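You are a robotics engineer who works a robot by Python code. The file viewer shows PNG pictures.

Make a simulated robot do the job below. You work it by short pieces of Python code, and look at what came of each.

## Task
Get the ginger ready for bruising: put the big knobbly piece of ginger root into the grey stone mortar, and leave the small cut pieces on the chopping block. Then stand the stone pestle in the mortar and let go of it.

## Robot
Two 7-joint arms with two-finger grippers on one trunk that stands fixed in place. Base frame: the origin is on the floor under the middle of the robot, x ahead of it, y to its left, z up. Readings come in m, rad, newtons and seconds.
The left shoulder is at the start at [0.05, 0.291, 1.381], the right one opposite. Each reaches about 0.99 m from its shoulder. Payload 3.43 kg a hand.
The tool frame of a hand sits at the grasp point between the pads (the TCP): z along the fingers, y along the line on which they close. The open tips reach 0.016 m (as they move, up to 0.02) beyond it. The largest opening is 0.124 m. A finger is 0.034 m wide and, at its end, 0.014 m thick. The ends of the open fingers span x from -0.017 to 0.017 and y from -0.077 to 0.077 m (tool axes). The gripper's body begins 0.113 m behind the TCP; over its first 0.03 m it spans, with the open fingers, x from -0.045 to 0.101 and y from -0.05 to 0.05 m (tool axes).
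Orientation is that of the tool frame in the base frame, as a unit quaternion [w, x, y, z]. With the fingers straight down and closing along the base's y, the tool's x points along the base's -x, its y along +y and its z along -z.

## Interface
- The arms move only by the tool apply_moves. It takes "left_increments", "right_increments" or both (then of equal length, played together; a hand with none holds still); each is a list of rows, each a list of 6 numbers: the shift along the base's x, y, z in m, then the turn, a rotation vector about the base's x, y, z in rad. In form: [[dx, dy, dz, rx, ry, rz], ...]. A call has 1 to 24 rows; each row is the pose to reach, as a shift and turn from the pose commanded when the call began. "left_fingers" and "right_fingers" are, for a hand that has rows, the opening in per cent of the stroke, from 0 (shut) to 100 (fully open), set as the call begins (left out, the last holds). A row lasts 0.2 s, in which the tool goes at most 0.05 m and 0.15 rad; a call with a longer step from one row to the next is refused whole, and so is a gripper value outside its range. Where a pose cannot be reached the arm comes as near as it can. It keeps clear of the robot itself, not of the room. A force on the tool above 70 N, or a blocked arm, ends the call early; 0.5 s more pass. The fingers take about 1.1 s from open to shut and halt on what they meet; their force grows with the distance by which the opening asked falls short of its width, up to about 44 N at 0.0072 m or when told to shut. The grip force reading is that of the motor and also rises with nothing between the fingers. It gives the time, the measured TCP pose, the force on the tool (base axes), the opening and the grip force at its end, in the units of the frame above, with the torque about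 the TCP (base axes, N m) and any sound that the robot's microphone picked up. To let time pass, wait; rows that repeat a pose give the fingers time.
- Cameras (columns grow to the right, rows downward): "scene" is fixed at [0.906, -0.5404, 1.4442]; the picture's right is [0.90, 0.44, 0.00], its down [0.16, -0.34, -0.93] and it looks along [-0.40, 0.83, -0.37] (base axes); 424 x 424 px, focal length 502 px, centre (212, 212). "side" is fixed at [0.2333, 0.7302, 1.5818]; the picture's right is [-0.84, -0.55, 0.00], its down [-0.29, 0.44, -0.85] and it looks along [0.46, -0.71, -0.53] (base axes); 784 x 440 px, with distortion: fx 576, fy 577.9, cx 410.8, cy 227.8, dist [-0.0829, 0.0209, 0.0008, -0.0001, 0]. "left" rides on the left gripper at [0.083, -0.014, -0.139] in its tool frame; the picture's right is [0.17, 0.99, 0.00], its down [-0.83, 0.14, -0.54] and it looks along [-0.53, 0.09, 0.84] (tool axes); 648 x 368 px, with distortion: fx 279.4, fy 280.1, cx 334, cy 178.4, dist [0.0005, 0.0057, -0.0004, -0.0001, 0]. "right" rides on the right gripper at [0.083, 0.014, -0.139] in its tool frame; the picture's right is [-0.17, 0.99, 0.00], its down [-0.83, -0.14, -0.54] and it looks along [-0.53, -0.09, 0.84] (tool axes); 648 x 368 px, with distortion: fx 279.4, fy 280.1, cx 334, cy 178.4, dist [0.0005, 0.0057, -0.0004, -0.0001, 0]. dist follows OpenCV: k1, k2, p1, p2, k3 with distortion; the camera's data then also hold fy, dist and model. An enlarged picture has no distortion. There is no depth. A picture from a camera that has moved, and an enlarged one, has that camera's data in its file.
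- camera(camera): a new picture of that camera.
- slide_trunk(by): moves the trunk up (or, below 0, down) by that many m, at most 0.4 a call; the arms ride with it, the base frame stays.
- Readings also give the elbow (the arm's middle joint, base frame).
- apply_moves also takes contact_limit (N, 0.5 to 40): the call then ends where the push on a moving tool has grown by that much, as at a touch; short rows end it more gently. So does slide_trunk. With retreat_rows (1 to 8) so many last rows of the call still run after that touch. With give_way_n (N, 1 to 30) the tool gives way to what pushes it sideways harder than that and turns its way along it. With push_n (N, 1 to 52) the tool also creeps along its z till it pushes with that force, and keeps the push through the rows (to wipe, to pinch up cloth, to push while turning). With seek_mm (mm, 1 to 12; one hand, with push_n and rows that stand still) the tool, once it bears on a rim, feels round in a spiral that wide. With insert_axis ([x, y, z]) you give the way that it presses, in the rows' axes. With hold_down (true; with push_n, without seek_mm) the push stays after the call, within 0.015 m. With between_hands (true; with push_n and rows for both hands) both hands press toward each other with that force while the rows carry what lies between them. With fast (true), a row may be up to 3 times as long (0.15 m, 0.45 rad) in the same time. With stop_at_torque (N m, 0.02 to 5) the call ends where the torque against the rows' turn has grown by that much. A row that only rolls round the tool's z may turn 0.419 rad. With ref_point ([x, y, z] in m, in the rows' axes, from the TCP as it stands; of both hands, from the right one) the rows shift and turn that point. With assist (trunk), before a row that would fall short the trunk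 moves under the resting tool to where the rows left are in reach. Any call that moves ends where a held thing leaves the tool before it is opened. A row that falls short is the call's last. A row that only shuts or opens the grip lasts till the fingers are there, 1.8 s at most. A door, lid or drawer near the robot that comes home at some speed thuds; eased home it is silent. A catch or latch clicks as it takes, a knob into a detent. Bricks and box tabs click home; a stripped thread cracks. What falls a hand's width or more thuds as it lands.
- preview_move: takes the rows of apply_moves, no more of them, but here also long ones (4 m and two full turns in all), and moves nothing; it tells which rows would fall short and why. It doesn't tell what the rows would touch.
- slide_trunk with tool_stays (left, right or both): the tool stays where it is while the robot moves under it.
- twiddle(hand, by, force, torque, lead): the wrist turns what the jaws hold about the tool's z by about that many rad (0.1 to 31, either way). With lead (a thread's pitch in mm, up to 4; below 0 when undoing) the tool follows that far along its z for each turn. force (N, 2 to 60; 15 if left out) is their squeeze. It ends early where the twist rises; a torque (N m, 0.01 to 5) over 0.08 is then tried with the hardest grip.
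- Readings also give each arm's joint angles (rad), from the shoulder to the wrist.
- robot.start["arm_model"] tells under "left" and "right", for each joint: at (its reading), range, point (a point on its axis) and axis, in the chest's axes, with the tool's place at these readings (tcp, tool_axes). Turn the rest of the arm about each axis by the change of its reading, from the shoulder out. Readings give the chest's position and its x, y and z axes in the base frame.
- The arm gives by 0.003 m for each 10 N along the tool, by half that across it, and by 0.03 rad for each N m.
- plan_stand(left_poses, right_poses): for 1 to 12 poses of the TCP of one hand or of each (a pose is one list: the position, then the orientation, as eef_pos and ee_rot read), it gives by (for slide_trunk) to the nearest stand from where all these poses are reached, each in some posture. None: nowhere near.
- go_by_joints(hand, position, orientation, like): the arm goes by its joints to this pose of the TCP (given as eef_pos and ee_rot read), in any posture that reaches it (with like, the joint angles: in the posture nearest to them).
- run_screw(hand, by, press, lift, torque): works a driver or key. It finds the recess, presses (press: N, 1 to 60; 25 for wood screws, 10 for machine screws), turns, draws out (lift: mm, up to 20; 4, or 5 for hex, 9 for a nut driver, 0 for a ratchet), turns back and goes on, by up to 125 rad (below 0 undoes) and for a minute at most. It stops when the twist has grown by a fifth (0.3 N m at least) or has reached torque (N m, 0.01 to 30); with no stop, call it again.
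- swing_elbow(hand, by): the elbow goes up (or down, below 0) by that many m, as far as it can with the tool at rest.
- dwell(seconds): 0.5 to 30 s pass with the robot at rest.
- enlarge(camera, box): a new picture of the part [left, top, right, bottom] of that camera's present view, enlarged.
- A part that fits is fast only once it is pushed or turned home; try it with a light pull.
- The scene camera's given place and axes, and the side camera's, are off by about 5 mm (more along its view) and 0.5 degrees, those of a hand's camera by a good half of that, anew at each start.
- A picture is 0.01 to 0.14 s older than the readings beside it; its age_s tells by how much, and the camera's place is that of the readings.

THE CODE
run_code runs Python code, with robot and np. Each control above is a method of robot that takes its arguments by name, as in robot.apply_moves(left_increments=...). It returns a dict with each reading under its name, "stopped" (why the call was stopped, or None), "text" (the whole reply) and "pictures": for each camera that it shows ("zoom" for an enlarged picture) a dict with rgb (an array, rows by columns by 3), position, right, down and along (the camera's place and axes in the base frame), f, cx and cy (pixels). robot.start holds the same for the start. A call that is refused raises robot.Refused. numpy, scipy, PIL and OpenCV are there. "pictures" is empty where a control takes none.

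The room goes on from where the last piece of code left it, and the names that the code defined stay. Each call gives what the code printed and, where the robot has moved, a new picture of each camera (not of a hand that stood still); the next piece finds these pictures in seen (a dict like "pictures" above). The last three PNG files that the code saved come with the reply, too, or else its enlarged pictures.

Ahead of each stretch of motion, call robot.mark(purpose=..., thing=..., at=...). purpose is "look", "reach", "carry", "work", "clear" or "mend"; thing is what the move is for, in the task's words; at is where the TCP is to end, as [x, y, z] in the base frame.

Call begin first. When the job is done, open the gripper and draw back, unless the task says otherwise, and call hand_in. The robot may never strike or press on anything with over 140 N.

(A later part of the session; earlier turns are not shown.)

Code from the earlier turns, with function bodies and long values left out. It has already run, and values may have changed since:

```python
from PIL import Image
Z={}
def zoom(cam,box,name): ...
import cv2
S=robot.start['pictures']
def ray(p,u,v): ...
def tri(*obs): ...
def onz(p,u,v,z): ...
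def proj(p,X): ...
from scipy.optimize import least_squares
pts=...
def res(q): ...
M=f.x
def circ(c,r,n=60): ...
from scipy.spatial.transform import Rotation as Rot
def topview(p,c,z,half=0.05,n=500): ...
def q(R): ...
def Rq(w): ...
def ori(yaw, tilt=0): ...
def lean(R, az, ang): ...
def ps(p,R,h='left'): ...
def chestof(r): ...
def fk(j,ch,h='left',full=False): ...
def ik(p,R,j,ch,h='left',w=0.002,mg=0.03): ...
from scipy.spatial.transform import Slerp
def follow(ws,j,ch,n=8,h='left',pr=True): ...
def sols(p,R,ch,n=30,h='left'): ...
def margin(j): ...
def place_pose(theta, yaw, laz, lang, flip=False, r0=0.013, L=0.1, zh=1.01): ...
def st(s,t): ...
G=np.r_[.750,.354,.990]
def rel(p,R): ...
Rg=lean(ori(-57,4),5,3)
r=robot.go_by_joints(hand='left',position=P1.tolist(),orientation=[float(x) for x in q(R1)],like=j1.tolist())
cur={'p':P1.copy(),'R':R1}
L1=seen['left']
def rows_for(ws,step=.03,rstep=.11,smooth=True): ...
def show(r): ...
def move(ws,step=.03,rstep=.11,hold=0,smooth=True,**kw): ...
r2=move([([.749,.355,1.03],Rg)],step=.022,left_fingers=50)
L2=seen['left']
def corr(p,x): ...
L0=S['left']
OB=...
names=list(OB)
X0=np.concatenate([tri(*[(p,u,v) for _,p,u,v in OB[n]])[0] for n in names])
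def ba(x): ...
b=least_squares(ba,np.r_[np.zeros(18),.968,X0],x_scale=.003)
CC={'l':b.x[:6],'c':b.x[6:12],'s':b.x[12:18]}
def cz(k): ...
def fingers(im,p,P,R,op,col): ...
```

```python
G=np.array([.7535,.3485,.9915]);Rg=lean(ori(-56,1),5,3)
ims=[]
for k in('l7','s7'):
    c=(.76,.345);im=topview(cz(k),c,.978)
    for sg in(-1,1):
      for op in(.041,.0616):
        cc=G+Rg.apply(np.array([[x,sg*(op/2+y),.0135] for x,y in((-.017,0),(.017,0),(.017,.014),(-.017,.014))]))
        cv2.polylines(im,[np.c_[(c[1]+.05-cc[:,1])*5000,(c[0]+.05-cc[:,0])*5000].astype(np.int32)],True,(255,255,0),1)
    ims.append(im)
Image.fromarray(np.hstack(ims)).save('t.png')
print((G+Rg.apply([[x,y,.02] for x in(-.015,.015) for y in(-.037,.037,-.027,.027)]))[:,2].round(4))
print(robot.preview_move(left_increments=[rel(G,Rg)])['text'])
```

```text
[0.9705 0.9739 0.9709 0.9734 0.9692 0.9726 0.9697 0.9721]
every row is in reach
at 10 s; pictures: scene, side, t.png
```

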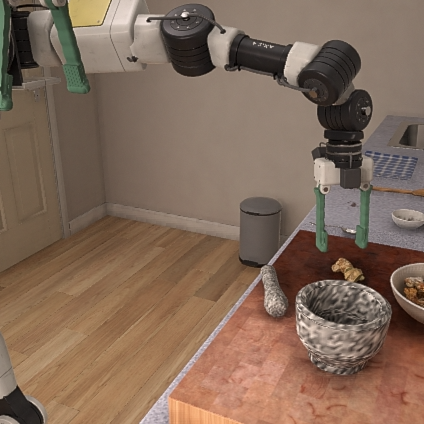

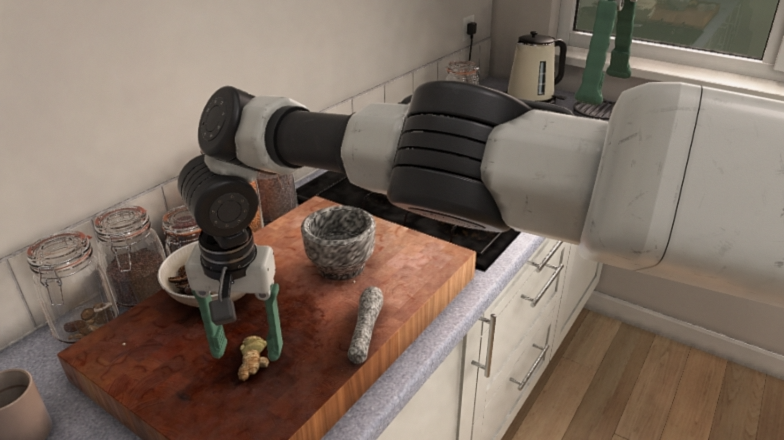

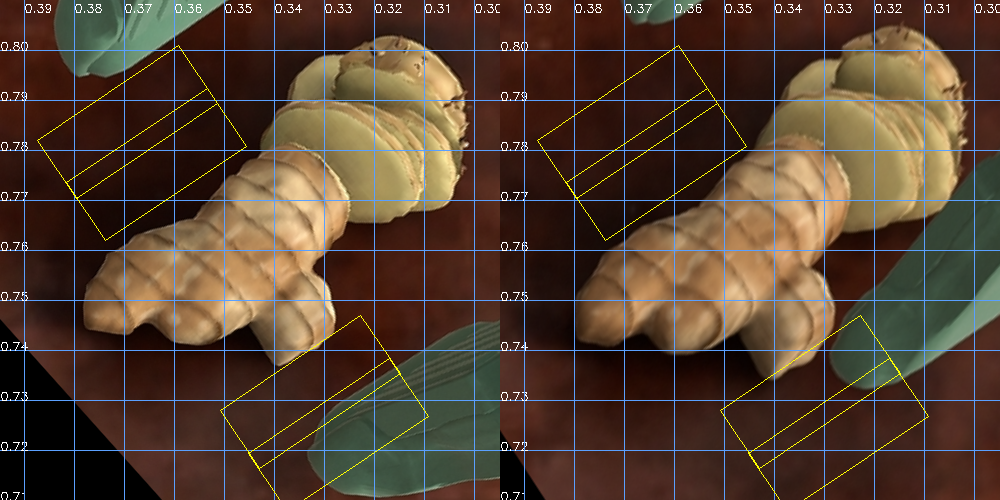

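```python
G=np.array([.7522,.3477,.991])
robot.mark(purpose='reach',thing='big piece of ginger root',at=G.tolist())
r3=move([(G+[-.0005,.001,.018],Rg),(G,Rg)],step=.008,contact_limit=5)
zoom('left',[255,110,425,240],'l8')
zoom('scene',[305,225,390,307],'c8')
```

```text
{'stopped': None, 'time_s': 12.3, 'left_eef_pos': [0.7521, 0.3485, 0.9905], 'left_ee_rot': [0.027, 0.471, 0.882, 0.011], 'left_wrist_force': [0.0, 0.2, 0.6], 'left_torque': [0.01, 0.02, -0.03], 'left_opening': 0.0616, 'left_gripper_force': 0.1, 'left_joint angles': [1.876, 0.098, -2.501, 0.337, -1.033, 0.826, 1.112]}
["left joints allow a turn about the tool's z of: [4.189, -1.92]", 'trunk travel left (down, up): [-0.529, 0.062]', 'chest position: [0.0323, 0.0, 1.3862]']
l8 {'position': array([0.6861, 0.4105, 1.1267]), 'right': array([0.7267, 0.6859, 0.0387]), 'down': array([ 0.5445, -0.6095,  0.5762]), 'along': array([ 0.4188, -0.3977, -0.8163]), 'f': 802.2, 'cx': 306.6, 'cy': 195.6, 'age_s': 0.049, 'rgb': (372, 648, 3)}
c8 {'position': array([ 0.906 , -0.5404,  1.4442]), 'right': array([0.8999, 0.436 , 0.    ]), 'down': array([ 0.1628, -0.336 , -0.9277]), 'along': array([-0.4045,  0.8349, -0.3733]), 'f': 2505.7, 'cx': -463.9, 'cy': -57.4, 'age_s': 0.089, 'rgb': (424, 424, 3)}
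at 12 s; pictures: scene, left, side, l8.png, c8.png
```

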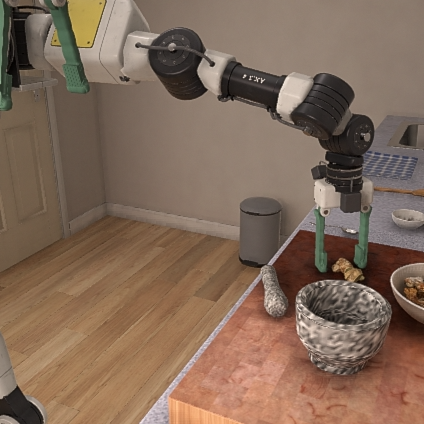

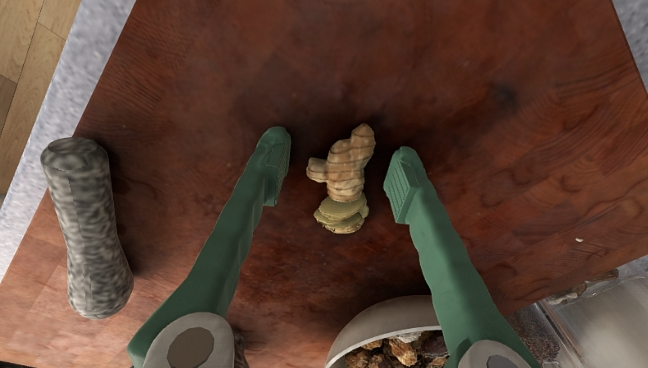

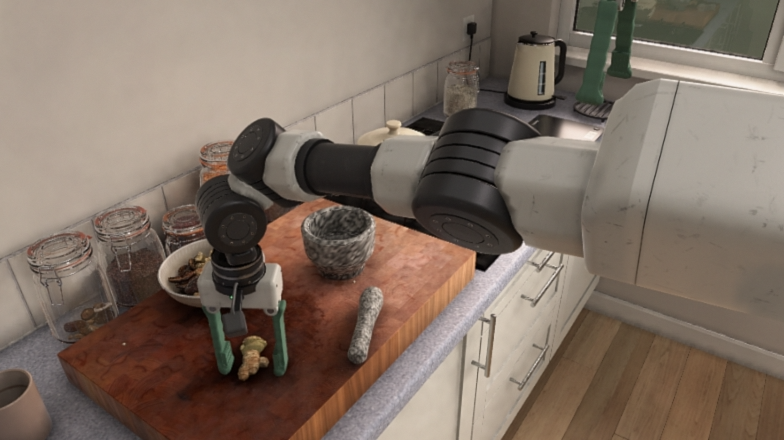

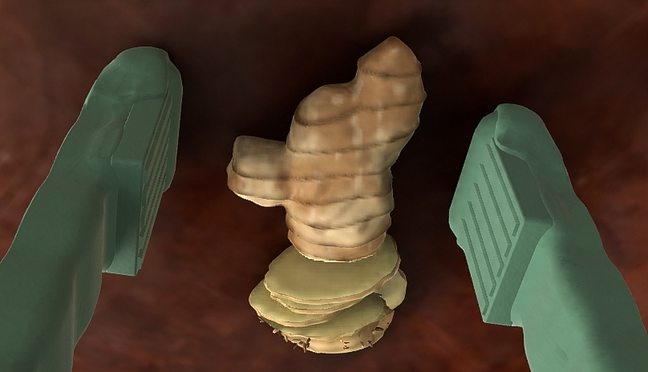

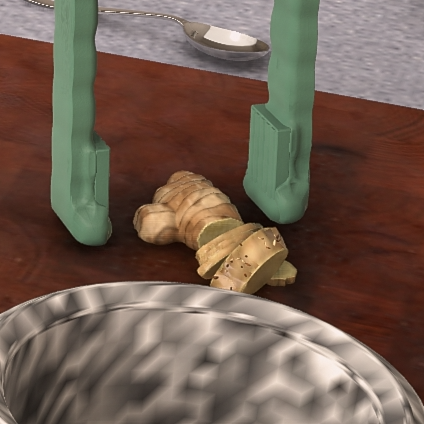

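```python
L3=seen['left']
zoom('left',[10,120,170,335],'l9')
robot.mark(purpose='reach',thing='big piece of ginger root',at=G.tolist())
r4=robot.apply_moves(left_increments=[[0]*6],left_fingers=26);show(r4)
zoom('left',[255,110,425,240],'l10')
zoom('scene',[305,225,390,307],'c10')
```

```text
l9 {'position': array([0.6861, 0.4105, 1.1267]), 'right': array([0.7267, 0.6859, 0.0387]), 'down': array([ 0.5445, -0.6095,  0.5762]), 'along': array([ 0.4188, -0.3977, -0.8163]), 'f': 485.7, 'cx': 575.2, 'cy': 101.0, 'age_s': 0.049, 'rgb': (372, 648, 3)}
{'stopped': None, 'time_s': 13.0, 'left_eef_pos': [0.7513, 0.3485, 0.994], 'left_ee_rot': [0.029, 0.471, 0.882, 0.011], 'left_wrist_force': [0.5, 1.2, 6.5], 'left_torque': [-0.04, 0.01, -0.01], 'left_opening': 0.036, 'left_gripper_force': 13.3, 'left_joint angles': [1.88, 0.099, -2.499, 0.339, -1.037, 0.824, 1.11]}
["left joints allow a turn about the tool's z of: [4.189, -1.92]", 'trunk travel left (down, up): [-0.529, 0.062]', 'chest position: [0.0298, -0.0005, 1.3863]']
l10 {'position': array([0.6855, 0.4097, 1.1287]), 'right': array([0.7268, 0.6858, 0.0377]), 'down': array([ 0.5438, -0.6081,  0.5784]), 'along': array([ 0.4196, -0.3999, -0.8149]), 'f': 802.2, 'cx': 306.6, 'cy': 195.6, 'age_s': 0.035, 'rgb': (372, 648, 3)}
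c10 {'position': array([ 0.906 , -0.5404,  1.4442]), 'right': array([0.8999, 0.436 , 0.    ]), 'down': array([ 0.1628, -0.336 , -0.9277]), 'along': array([-0.4045,  0.8349, -0.3733]), 'f': 2505.7, 'cx': -463.9, 'cy': -57.4, 'age_s': 0.041, 'rgb': (424, 424, 3)}
at 13 s; pictures: scene, left, side, l9.png, l10.png, c10.png
```

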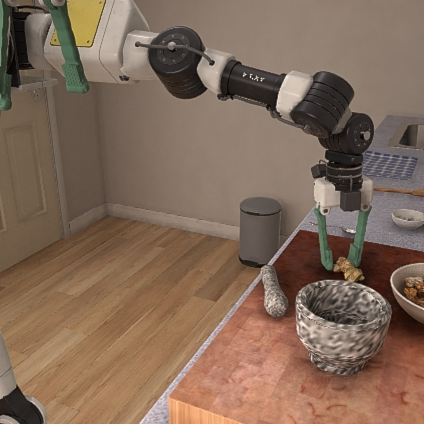

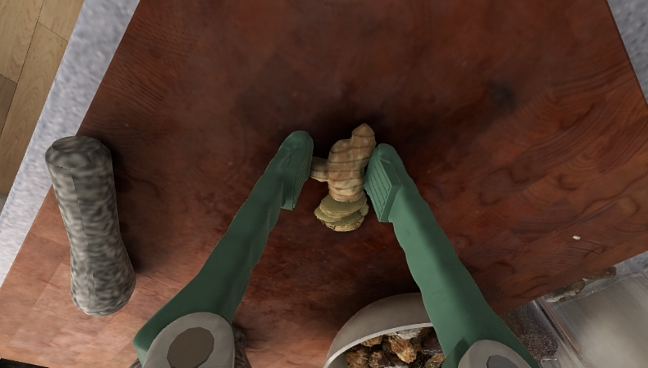

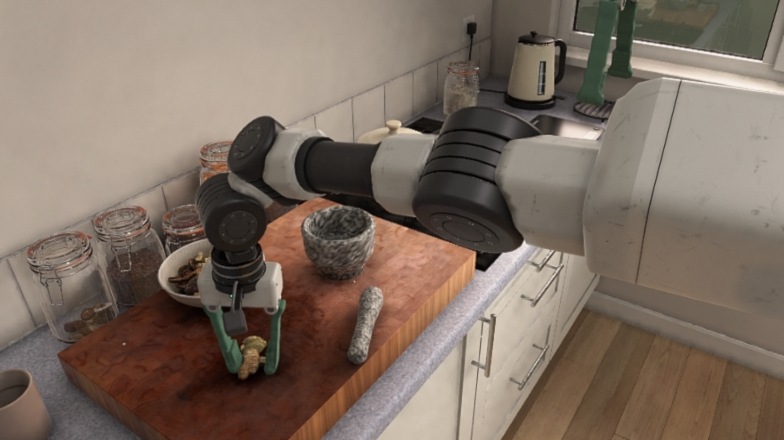

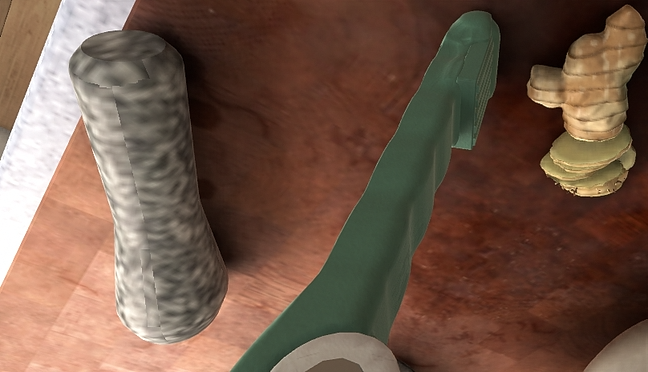

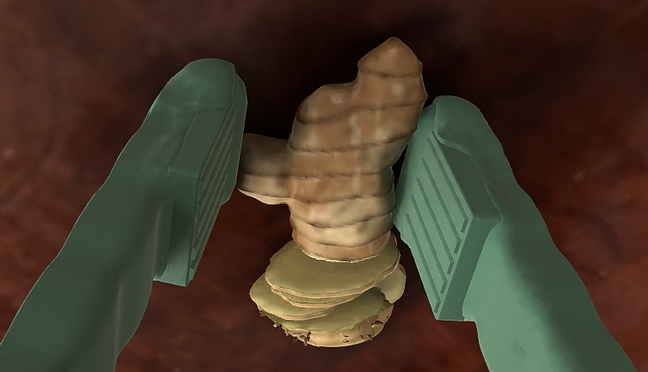

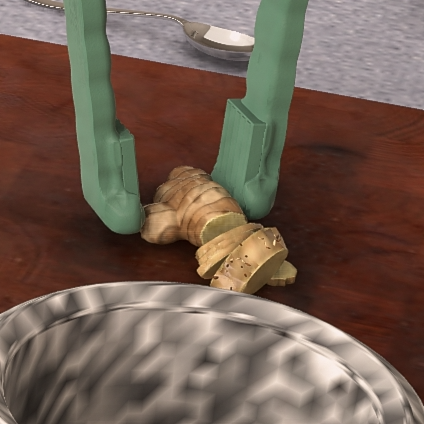

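```python
robot.mark(purpose='carry',thing='big piece of ginger root',at=[.805,.084,1.025])
r5=move([(G+[-.004,.004,.012],Rg),(G+[-.012,.004,.05],lean(Rg,0,4))],step=.011)
zoom('left',[255,110,425,240],'l11')
zoom('scene',[305,205,390,297],'c11')
```

```text
{'stopped': 'stopped in row 4 (left hand): the held thing left the tool; the commanded pose is now the measured one', 'time_s': 14.2, 'left_eef_pos': [0.7439, 0.3529, 1.0202], 'left_ee_rot': [0.045, 0.47, 0.881, 0.018], 'left_wrist_force': [-0.9, -0.3, -0.3], 'left_torque': [-0.01, 0.0, -0.03], 'left_opening': 0.0315, 'left_gripper_force': 0.0, 'left_joint angles': [1.96, 0.255, -2.15, 0.583, -1.182, 0.469, 1.021]}
["left joints allow a turn about the tool's z of: [4.363, -2.269]", 'trunk travel left (down, up): [-0.529, 0.062]', 'chest position: [0.0317, -0.0008, 1.3872]', 'stopped in row 4 (left hand): the held thing left the tool; the commanded pose is now the measured one']
l11 {'position': array([0.6725, 0.4157, 1.1538]), 'right': array([0.7254, 0.6856, 0.0619]), 'down': array([ 0.5226, -0.607 ,  0.5987]), 'along': array([ 0.448 , -0.4019, -0.7986]), 'f': 802.2, 'cx': 306.6, 'cy': 195.6, 'age_s': 0.051, 'rgb': (372, 648, 3)}
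c11 {'position': array([ 0.906 , -0.5404,  1.4442]), 'right': array([0.8999, 0.436 , 0.    ]), 'down': array([ 0.1628, -0.336 , -0.9277]), 'along': array([-0.4045,  0.8349, -0.3733]), 'f': 2315.0, 'cx': -412.5, 'cy': 32.3, 'age_s': 0.091, 'rgb': (424, 424, 3)}
at 14 s; pictures: scene, left, side, l11.png, c11.png
```

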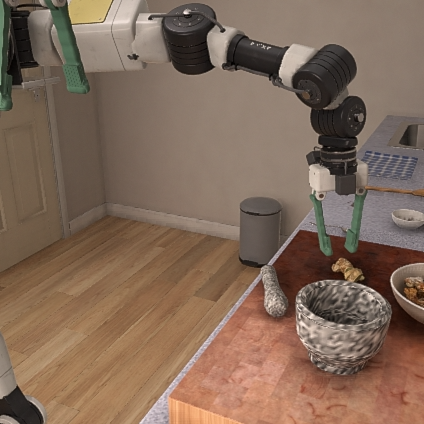

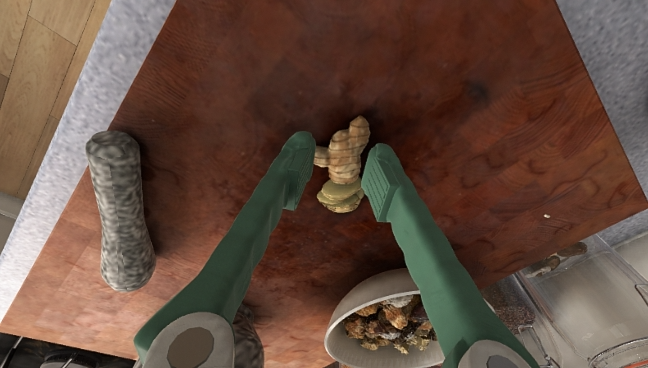

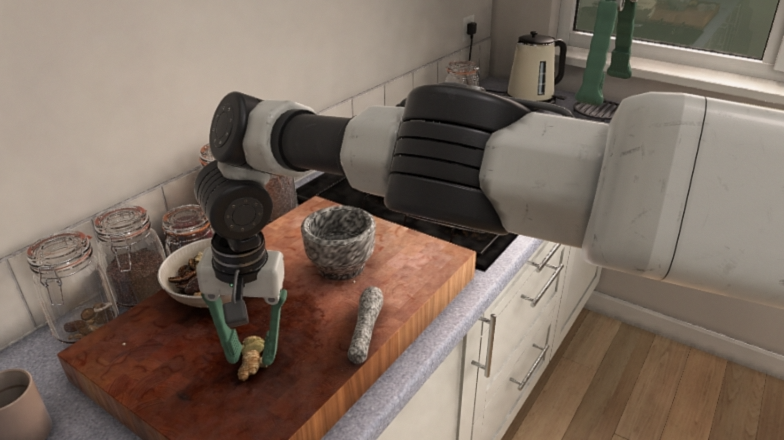

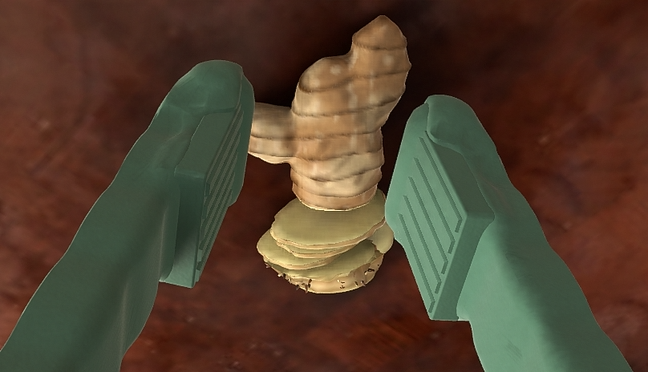

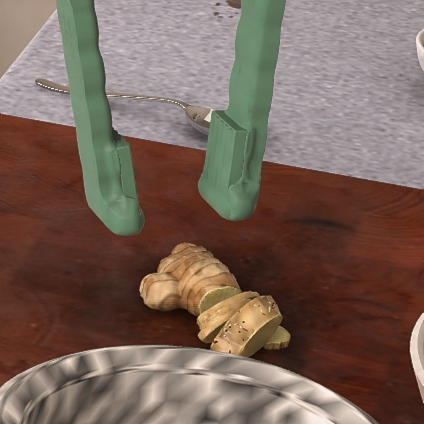

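```python
zoom('scene',[320,245,376,297],'c12')
zoom('side',[213,323,293,393],'s12')
zoom('right',[505,165,565,215],'r12')
print('knob ctr',tri((cz('c2'),122,191),(cz('l8'),258,170),(cz('s2'),460,244),(cz('l2'),309,118)))
print('cut ctr',tri((cz('c2'),208,204),(cz('l8'),338,218),(cz('s2'),383,212),(cz('l2'),312,188)))
for k,rr,pp in(('c8',r3,[(95,229),(289,206)]),('c10',r4,[(125,218),(258,202)])):
    P=np.array(rr['left_eef_pos']);R=Rq(rr['left_ee_rot'])
    for u,v in pp:
        o,d=ray(cz(k),u,v);o=R.inv().apply(o-P);d=R.inv().apply(d)
        print(k,(o+d*(-.011-o[0])/d[0]).round(4))
Image.fromarray(np.hstack([Z['c2']['rgb'],Z['c12']['rgb']])).save('cmp.png')
Image.fromarray(np.vstack([Z['s2']['rgb'],Z['s12']['rgb']])).save('cmp2.png')
```

```text
c12 {'position': array([ 0.906 , -0.5404,  1.4442]), 'right': array([0.8999, 0.436 , 0.    ]), 'down': array([ 0.1628, -0.336 , -0.9277]), 'along': array([-0.4045,  0.8349, -0.3733]), 'f': 3803.2, 'cx': -817.7, 'cy': -234.7, 'age_s': 0.091, 'rgb': (424, 424, 3)}
s12 {'position': array([0.2333, 0.7302, 1.5818]), 'right': array([-0.8373, -0.5468,  0.    ]), 'down': array([-0.2887,  0.4421, -0.8493]), 'along': array([ 0.4644, -0.7111, -0.528 ]), 'f': 3556.8, 'cx': 1378.1, 'cy': -588.9, 'age_s': 0.074, 'rgb': (443, 784, 3)}
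r12 {'position': array([ 0.3473, -0.0388,  1.4888]), 'right': array([0.1655, 0.9862, 0.    ]), 'down': array([ 0.8306, -0.1393,  0.5392]), 'along': array([ 0.5318, -0.0892, -0.8422]), 'f': 2087.2, 'cx': -1174.7, 'cy': 99.0, 'age_s': 0.055, 'rgb': (372, 648, 3)}
knob ctr (array([0.7464, 0.3349, 0.976 ]), [0.0002, 0.0003, 0.0005, 0.0006])
cut ctr (array([0.7687, 0.3375, 0.9766]), [0.0012, 0.0004, 0.0008, 0.0004])
c8 [-0.011  -0.0387  0.0119]
c8 [-0.011   0.0396  0.0115]
c10 [-0.011  -0.0261  0.0123]
c10 [-0.011   0.0275  0.012 ]
at 14 s; pictures: r12.png, cmp.png, cmp2.png
```

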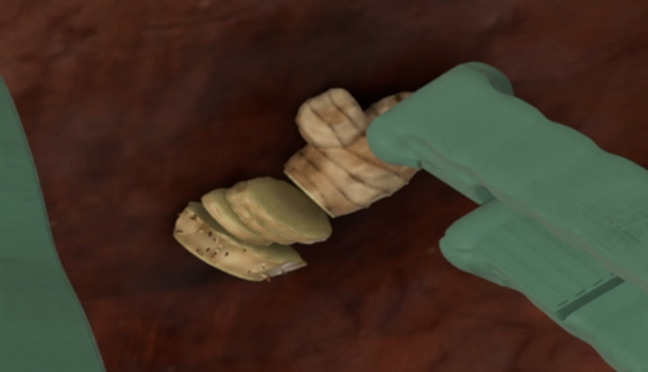

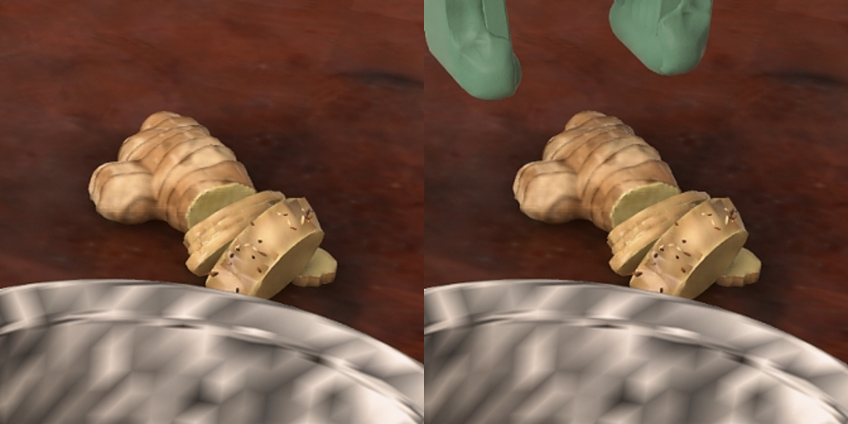

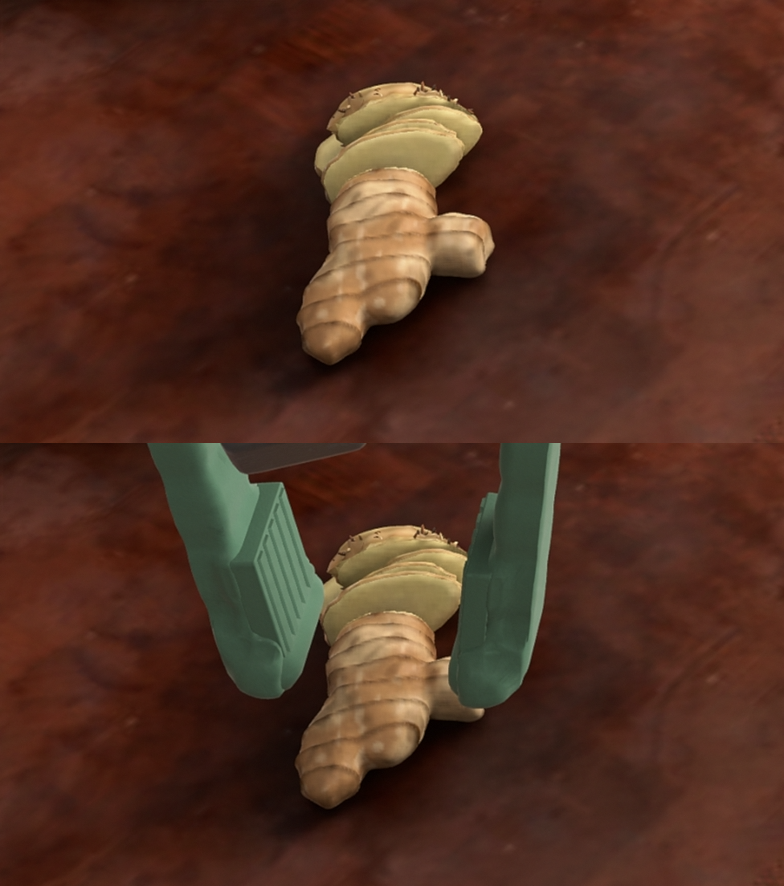

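```python
for pit,l in((1,3),(2,2),(3,1),(4,0),(2,1),(0,0)):
    R=lean(ori(-56,pit),5,l)
    print(pit,l,R.as_matrix()[2].round(3),robot.preview_move(left_increments=[rel([.7522,.3472,1.005],R),rel([.7522,.3472,.984],R)])['text'])
```

```text
1 3 [-0.043  0.046 -0.998] every row is in reach
2 2 [-0.052  0.031 -0.998] every row is in reach
3 1 [-0.061  0.015 -0.998] every row is in reach
4 0 [-0.07   0.    -0.998] every row is in reach
2 1 [-0.043  0.015 -0.999] left hand would fall short: row 2 (row 2: joint 3 at its end (1 is at the shoulder); short by 0.021 m and 0.0 rad; another posture of the arm reaches the last pose; with assist the robot looks for a place from which the rows are in reach)
0 0 [ 0.  0. -1.] left hand would fall short: row 1, 2 (row 1: joint 3 at its end (1 is at the shoulder); short by 0.007 m and 0.035 rad; another posture of the arm reaches the last pose; with assist the robot looks for a place from which the rows are in reach)
at 14 s; pictures: scene, side
```

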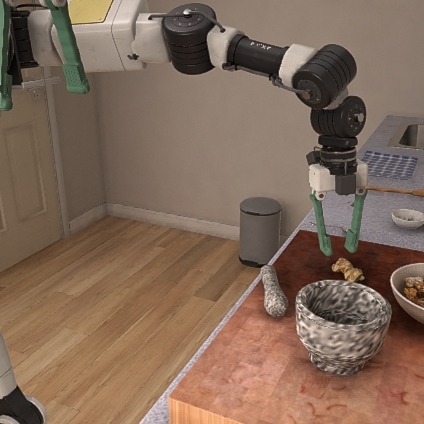

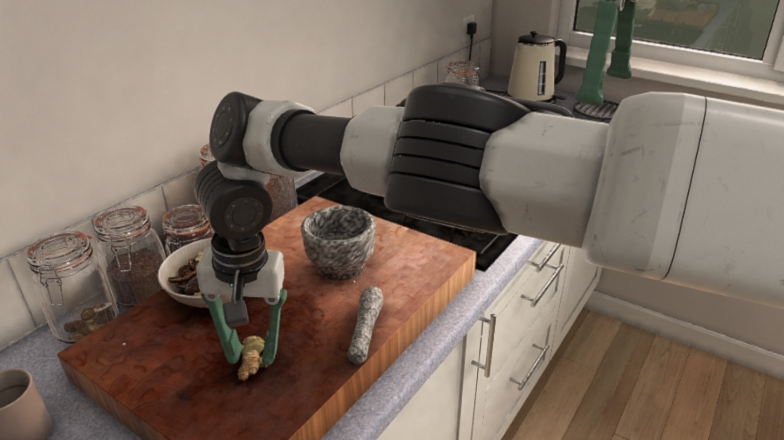

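```python
Rg=lean(ori(-56,2),5,2);G=np.array([.7522,.3472,.9835])
robot.mark(purpose='mend',thing='big piece of ginger root',at=[.7522,.3472,.986])
r6=move([([.7505,.3485,1.014],Rg),([.752,.3472,1.003],Rg),(G,Rg)],step=.0035,contact_limit=2.5,left_fingers=43)
zoom('left',[255,110,425,240],'l13')
zoom('scene',[305,225,390,307],'c13')
```

```text
{'stopped': "stopped in row 12 (left hand): the force on the tool changed by as much as was asked; the commanded pose now lies on the row's line, as far along as the tool got", 'time_s': 17.1, 'left_eef_pos': [0.7511, 0.3488, 0.9898], 'left_ee_rot': [0.03, 0.47, 0.882, 0.001], 'left_wrist_force': [0.9, -0.1, -0.4], 'left_torque': [-0.02, 0.02, -0.04], 'left_opening': 0.0527, 'left_gripper_force': 0.1, 'left_joint angles': [1.866, 0.096, -2.525, 0.325, -1.011, 0.867, 1.126]}
["left joints allow a turn about the tool's z of: [4.189, -1.92]", 'trunk travel left (down, up): [-0.529, 0.062]', 'chest position: [0.0313, -0.0004, 1.3871]', "stopped in row 12 (left hand): the force on the tool changed by as much as was asked; the commanded pose now lies on the row's line, as far along as the tool got"]
l13 {'position': array([0.6859, 0.4131, 1.1263]), 'right': array([0.7271, 0.6862, 0.0209]), 'down': array([ 0.548 , -0.5984,  0.5845]), 'along': array([ 0.4136, -0.4136, -0.8112]), 'f': 802.2, 'cx': 306.6, 'cy': 195.6, 'age_s': 0.043, 'rgb': (372, 648, 3)}
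c13 {'position': array([ 0.906 , -0.5404,  1.4442]), 'right': array([0.8999, 0.436 , 0.    ]), 'down': array([ 0.1628, -0.336 , -0.9277]), 'along': array([-0.4045,  0.8349, -0.3733]), 'f': 2505.7, 'cx': -463.9, 'cy': -57.4, 'age_s': 0.049, 'rgb': (424, 424, 3)}
at 17 s; pictures: scene, left, side, l13.png, c13.png
```

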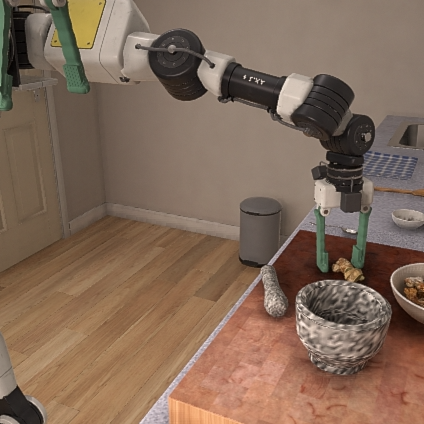

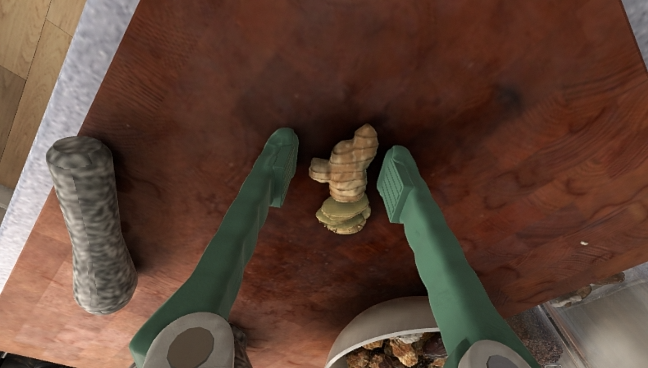

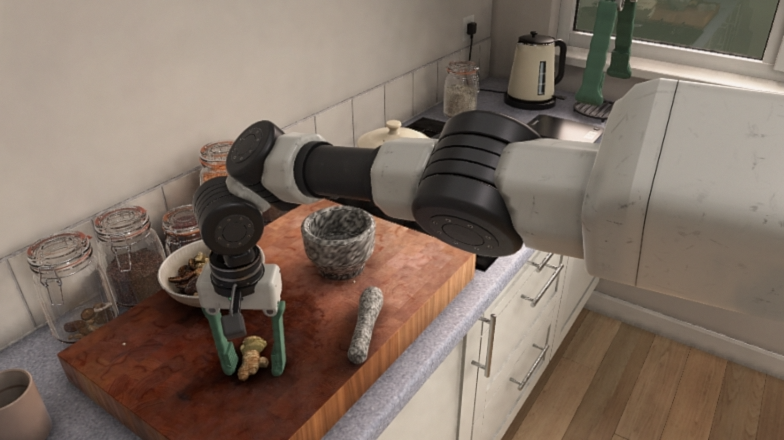

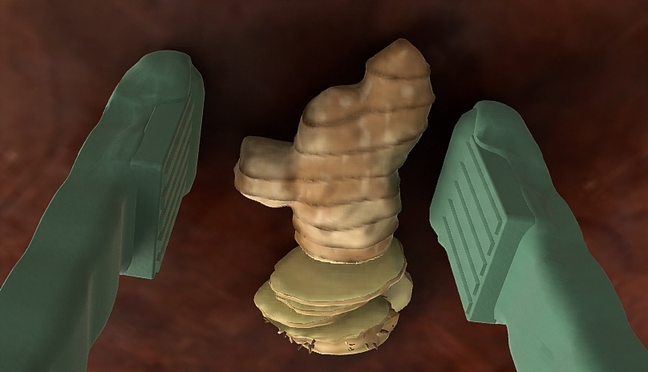

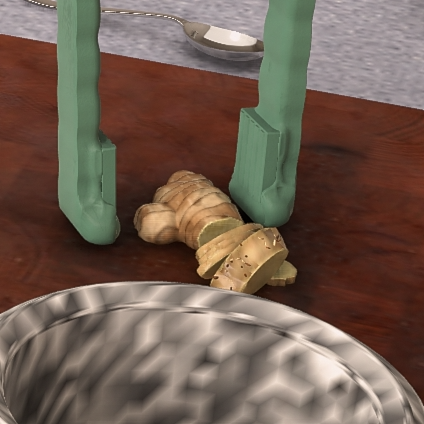

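```python
cur['p']=np.array([.7521,.3472,.9897]);cur['R']=Rg
Rg=lean(ori(-56,3.3),5,.8);G=np.array([.7532,.3472,.9868])
robot.mark(purpose='mend',thing='big piece of ginger root',at=G.tolist())
r7=move([(G,Rg)],step=.002)
if r7:
    r8=robot.apply_moves(left_increments=[[0]*6],left_fingers=26);show(r8)
zoom('left',[255,110,425,240],'l14')
zoom('scene',[305,225,390,307],'c14')
```

```text
{'stopped': None, 'time_s': 18.0, 'left_eef_pos': [0.7517, 0.3478, 0.9901], 'left_ee_rot': [0.031, 0.47, 0.882, -0.009], 'left_wrist_force': [0.9, 2.4, 4.4], 'left_torque': [-0.04, 0.11, -0.1], 'left_opening': 0.0523, 'left_gripper_force': 0.1, 'left_joint angles': [1.895, 0.124, -2.567, 0.408, -0.915, 0.894, 1.222]}
["left joints allow a turn about the tool's z of: [0.0, 0.0]", 'trunk travel left (down, up): [-0.529, 0.062]', 'chest position: [0.0297, -0.0002, 1.3881]']
{'stopped': None, 'time_s': 18.9, 'left_eef_pos': [0.7519, 0.3456, 0.9886], 'left_ee_rot': [0.035, 0.47, 0.882, -0.012], 'left_wrist_force': [-0.8, 0.4, 4.4], 'left_torque': [-0.05, 0.14, 0.0], 'left_opening': 0.0374, 'left_gripper_force': 20.6, 'left_joint angles': [1.897, 0.131, -2.546, 0.415, -0.92, 0.876, 1.215]}
["left joints allow a turn about the tool's z of: [0.0, 0.0]", 'trunk travel left (down, up): [-0.529, 0.062]', 'chest position: [0.03, -0.0013, 1.388]']
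l14 {'position': array([0.6855, 0.4152, 1.1228]), 'right': array([ 7.270e-01,  6.867e-01, -5.000e-04]), 'down': array([ 0.5495, -0.5813,  0.6001]), 'along': array([ 0.4118, -0.4366, -0.7999]), 'f': 802.2, 'cx': 306.6, 'cy': 195.6, 'age_s': 0.051, 'rgb': (372, 648, 3)}
c14 {'position': array([ 0.906 , -0.5404,  1.4442]), 'right': array([0.8999, 0.436 , 0.    ]), 'down': array([ 0.1628, -0.336 , -0.9277]), 'along': array([-0.4045,  0.8349, -0.3733]), 'f': 2505.7, 'cx': -463.9, 'cy': -57.4, 'age_s': 0.09, 'rgb': (424, 424, 3)}
at 19 s; pictures: scene, left, side, l14.png, c14.png
```

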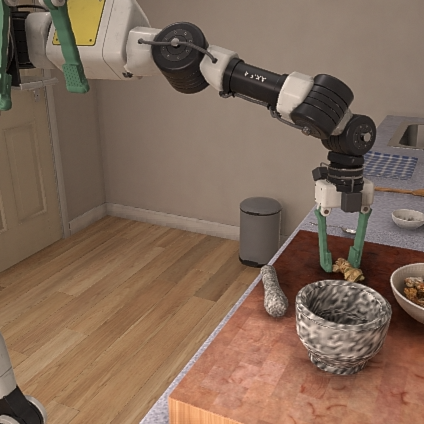

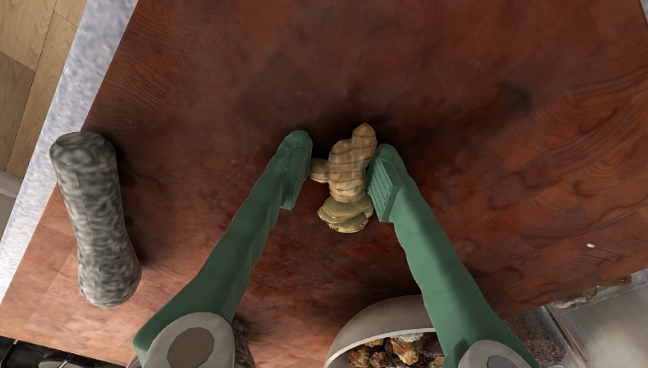

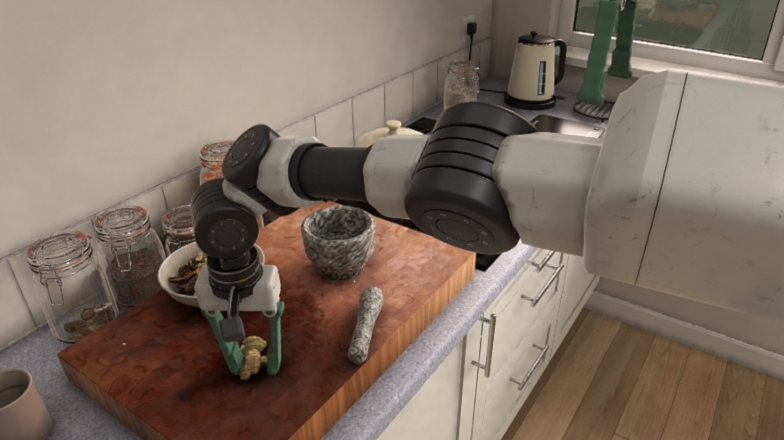

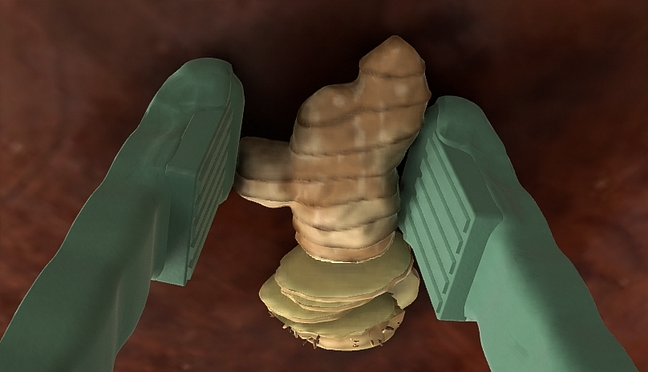

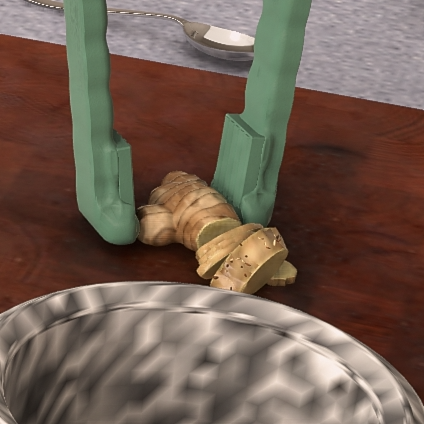

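```python
robot.mark(purpose='carry',thing='big piece of ginger root',at=[.805,.084,1.025])
r9=move([(G+[-.003,.003,.012],Rg),(G+[-.01,.003,.055],lean(Rg,0,6))],step=.009)
zoom('left',[255,110,425,240],'l15')
zoom('scene',[305,205,390,297],'c15')
```

```text
{'stopped': None, 'time_s': 20.8, 'left_eef_pos': [0.7432, 0.3513, 1.0428], 'left_ee_rot': [0.078, 0.469, 0.88, 0.014], 'left_wrist_force': [0.9, 0.5, -0.5], 'left_torque': [-0.01, -0.03, 0.02], 'left_opening': 0.0374, 'left_gripper_force': 21.0, 'left_joint angles': [2.04, 0.37, -2.133, 0.824, -1.103, 0.407, 1.143]}
["left joints allow a turn about the tool's z of: [4.363, -2.269]", 'trunk travel left (down, up): [-0.529, 0.062]', 'chest position: [0.0308, 0.0011, 1.3876]']
l15 {'position': array([0.6645, 0.4201, 1.1675]), 'right': array([0.7207, 0.6891, 0.076 ]), 'down': array([ 0.4892, -0.5832,  0.6486]), 'along': array([ 0.4913, -0.4303, -0.7573]), 'f': 802.2, 'cx': 306.6, 'cy': 195.6, 'age_s': 0.039, 'rgb': (372, 648, 3)}
c15 {'position': array([ 0.906 , -0.5404,  1.4442]), 'right': array([0.8999, 0.436 , 0.    ]), 'down': array([ 0.1628, -0.336 , -0.9277]), 'along': array([-0.4045,  0.8349, -0.3733]), 'f': 2315.0, 'cx': -412.5, 'cy': 32.3, 'age_s': 0.078, 'rgb': (424, 424, 3)}
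at 21 s; pictures: scene, left, side, l15.png, c15.png
```

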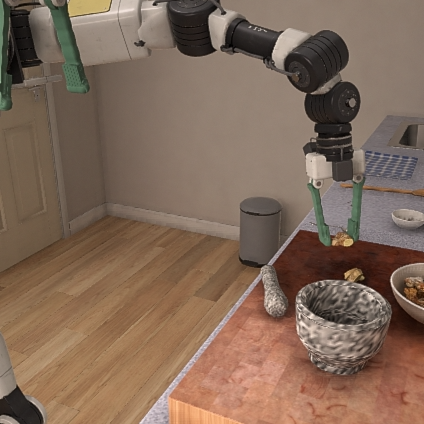

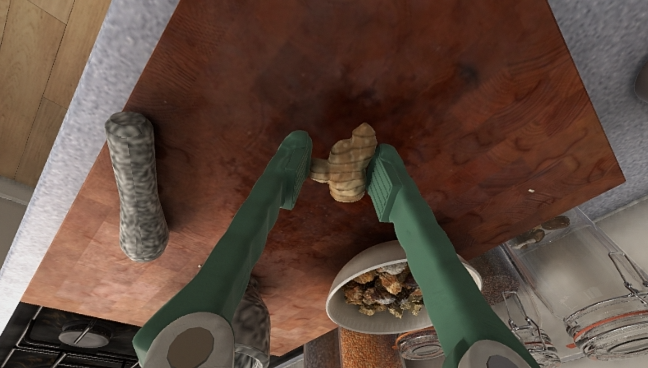

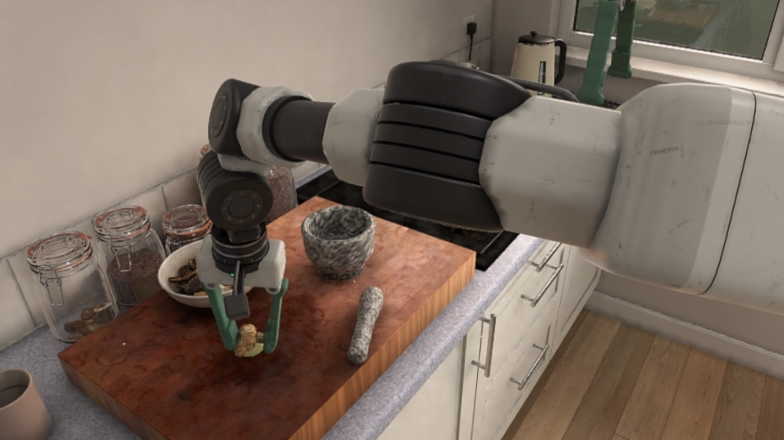

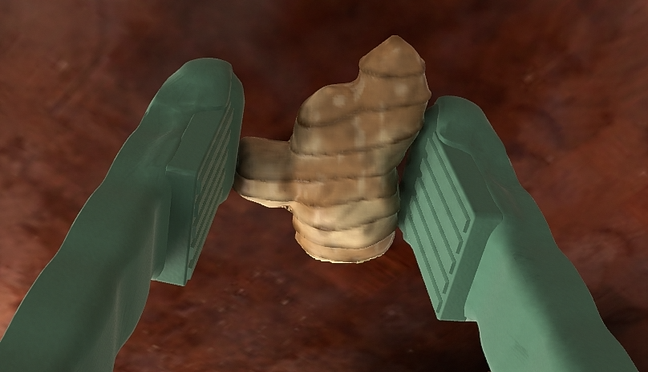

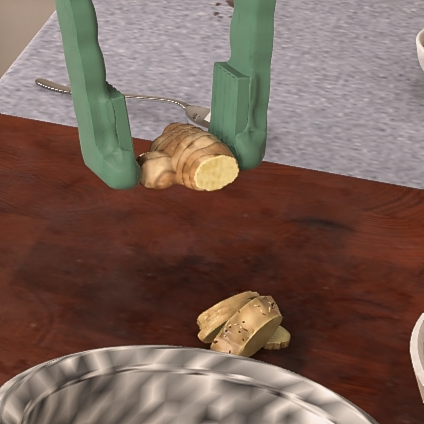

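```python
zoom('left',[60,100,210,275],'l16')
def res(q_):
    r=[]
    for k,L in pts.items():
        for u,v in L:
            o,d=ray(cz(k),u,v);X=o+d*(q_[2]-o[2])/d[2];r.append(np.hypot(*(X[:2]-q_[:2]))-q_[3])
    return np.array(r)
f=least_squares(res,M);print(f.x,np.abs(f.fun).max());M=f.x
Rm=lean(ori(-18),-16,23)
A=np.array([M[0]-.022,M[1]+.005,1.105])
robot.mark(purpose='carry',thing='big piece of ginger root',at=[float(M[0]),float(M[1]),1.025])
r10=move([([.748,.29,1.09],lean(ori(-47),-10,14)),([.768,.18,1.113],lean(ori(-28),-16,21)),(A,Rm)],step=.025,rstep=.08)
zoom('left',[230,100,450,280],'l17')
```

```text
l16 {'position': array([0.6645, 0.4201, 1.1675]), 'right': array([0.7207, 0.6891, 0.076 ]), 'down': array([ 0.4892, -0.5832,  0.6486]), 'along': array([ 0.4913, -0.4303, -0.7573]), 'f': 596.1, 'cx': 706.0, 'cy': 166.5, 'age_s': 0.039, 'rgb': (372, 648, 3)}
[0.80663181 0.0793744  1.0595969  0.06525166] 0.0018338687225941813
{'stopped': None, 'time_s': 23.7, 'left_eef_pos': [0.7849, 0.0853, 1.1049], 'left_ee_rot': [0.199, 0.155, 0.967, -0.023], 'left_wrist_force': [-0.2, -0.2, -0.7], 'left_torque': [-0.06, 0.01, -0.03], 'left_opening': 0.0374, 'left_gripper_force': 21.4, 'left_joint angles': [2.016, 0.042, -1.822, 0.799, -1.119, 0.058, 2.063]}
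["left joints allow a turn about the tool's z of: [5.585, -4.189]", 'trunk travel left (down, up): [-0.529, 0.062]', 'chest position: [0.0307, 0.0015, 1.3884]']
l17 {'position': array([0.6556, 0.1123, 1.2001]), 'right': array([ 0.1602,  0.9859, -0.0493]), 'down': array([ 0.5643, -0.0506,  0.8241]), 'along': array([ 0.8099, -0.1599, -0.5643]), 'f': 579.2, 'cx': 311.4, 'cy': 161.9, 'age_s': 0.03, 'rgb': (372, 648, 3)}
at 24 s; pictures: scene, left, side, l16.png, l17.png
```

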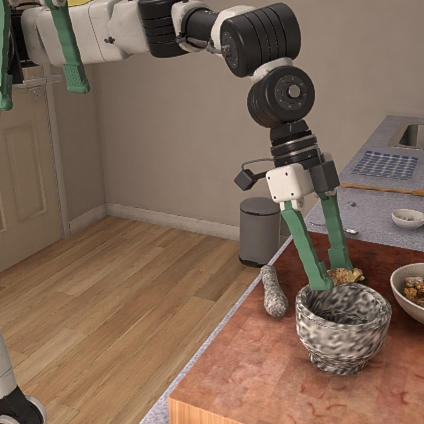

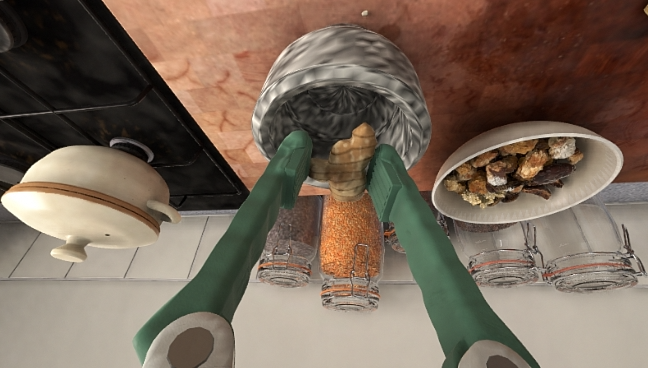

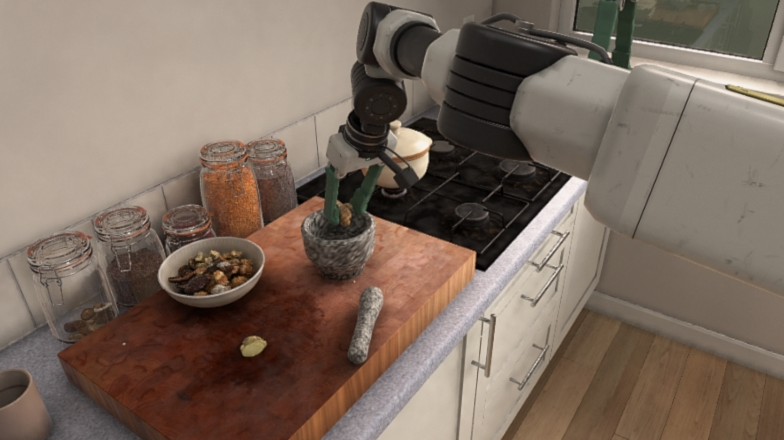

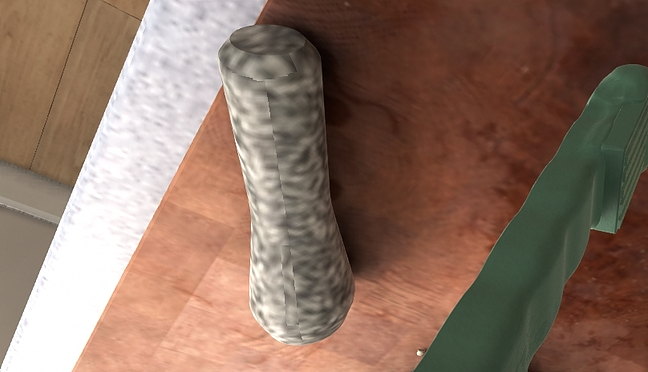

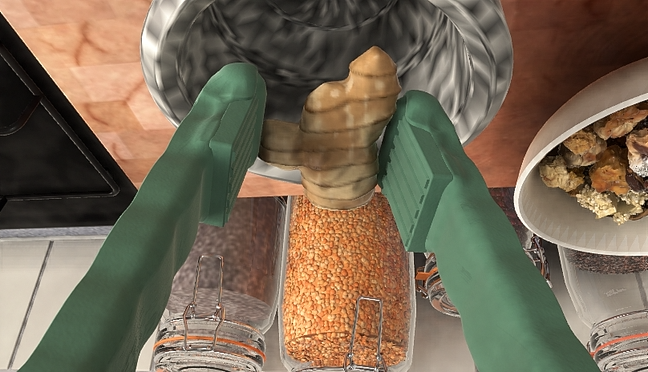

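```python
zoom('left',[235,15,445,200],'l18')
im=Z['l18']['rgb'].copy()
for c,r_,col in [(M[:3],M[3],(255,0,0)),(M[:3],.051,(0,255,0)),((M[0],M[1],1.015),.046,(255,255,0)),((M[0],M[1],.99),.025,(0,255,255))]:
    cv2.polylines(im,[proj(cz('l18'),circ(c,r_)).round().astype(np.int32)],False,col,1)
Image.fromarray(np.vstack([im,Z['l18']['rgb']])).save('o18.png')
im=Z['l4']['rgb'].copy()
for c,r_,col in [(M[:3],M[3],(255,0,0)),(M[:3],.051,(0,255,0)),((M[0],M[1],1.015),.046,(255,255,0)),((M[0],M[1],.99),.025,(0,255,255))]:
    cv2.polylines(im,[proj(cz('l4'),circ(c,r_)).round().astype(np.int32)],False,col,1)
Image.fromarray(im).save('o4.png')
# finger outer edges in the tool frame
L4=corr(seen['left'],CC['l']);P=np.array(r10['left_eef_pos']);R=Rq(r10['left_ee_rot'])
for u,v in[(277,152),(255,187),(232,225),(205,262),(403,160),(425,200),(445,236),(465,268)]:
    o,d=ray(L4,u,v);o=R.inv().apply(o-P);d=R.inv().apply(d);print((o+d*(.011-o[0])/d[0]).round(4))
```

```text
l18 {'position': array([0.6556, 0.1123, 1.2001]), 'right': array([ 0.1602,  0.9859, -0.0493]), 'down': array([ 0.5643, -0.0506,  0.8241]), 'along': array([ 0.8099, -0.1599, -0.5643]), 'f': 564.3, 'cx': 311.7, 'cy': 328.5, 'age_s': 0.03, 'rgb': (372, 648, 3)}
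[ 0.011  -0.0348 -0.0035]
[ 0.011  -0.0384 -0.0377]
[ 0.011  -0.0408 -0.0625]
[ 0.011  -0.0437 -0.0798]
[0.011  0.0387 0.0097]
[ 0.011   0.0415 -0.0295]
[ 0.011   0.0434 -0.0537]
[ 0.011   0.0455 -0.0697]
at 24 s; pictures: l18.png, o18.png, o4.png
```

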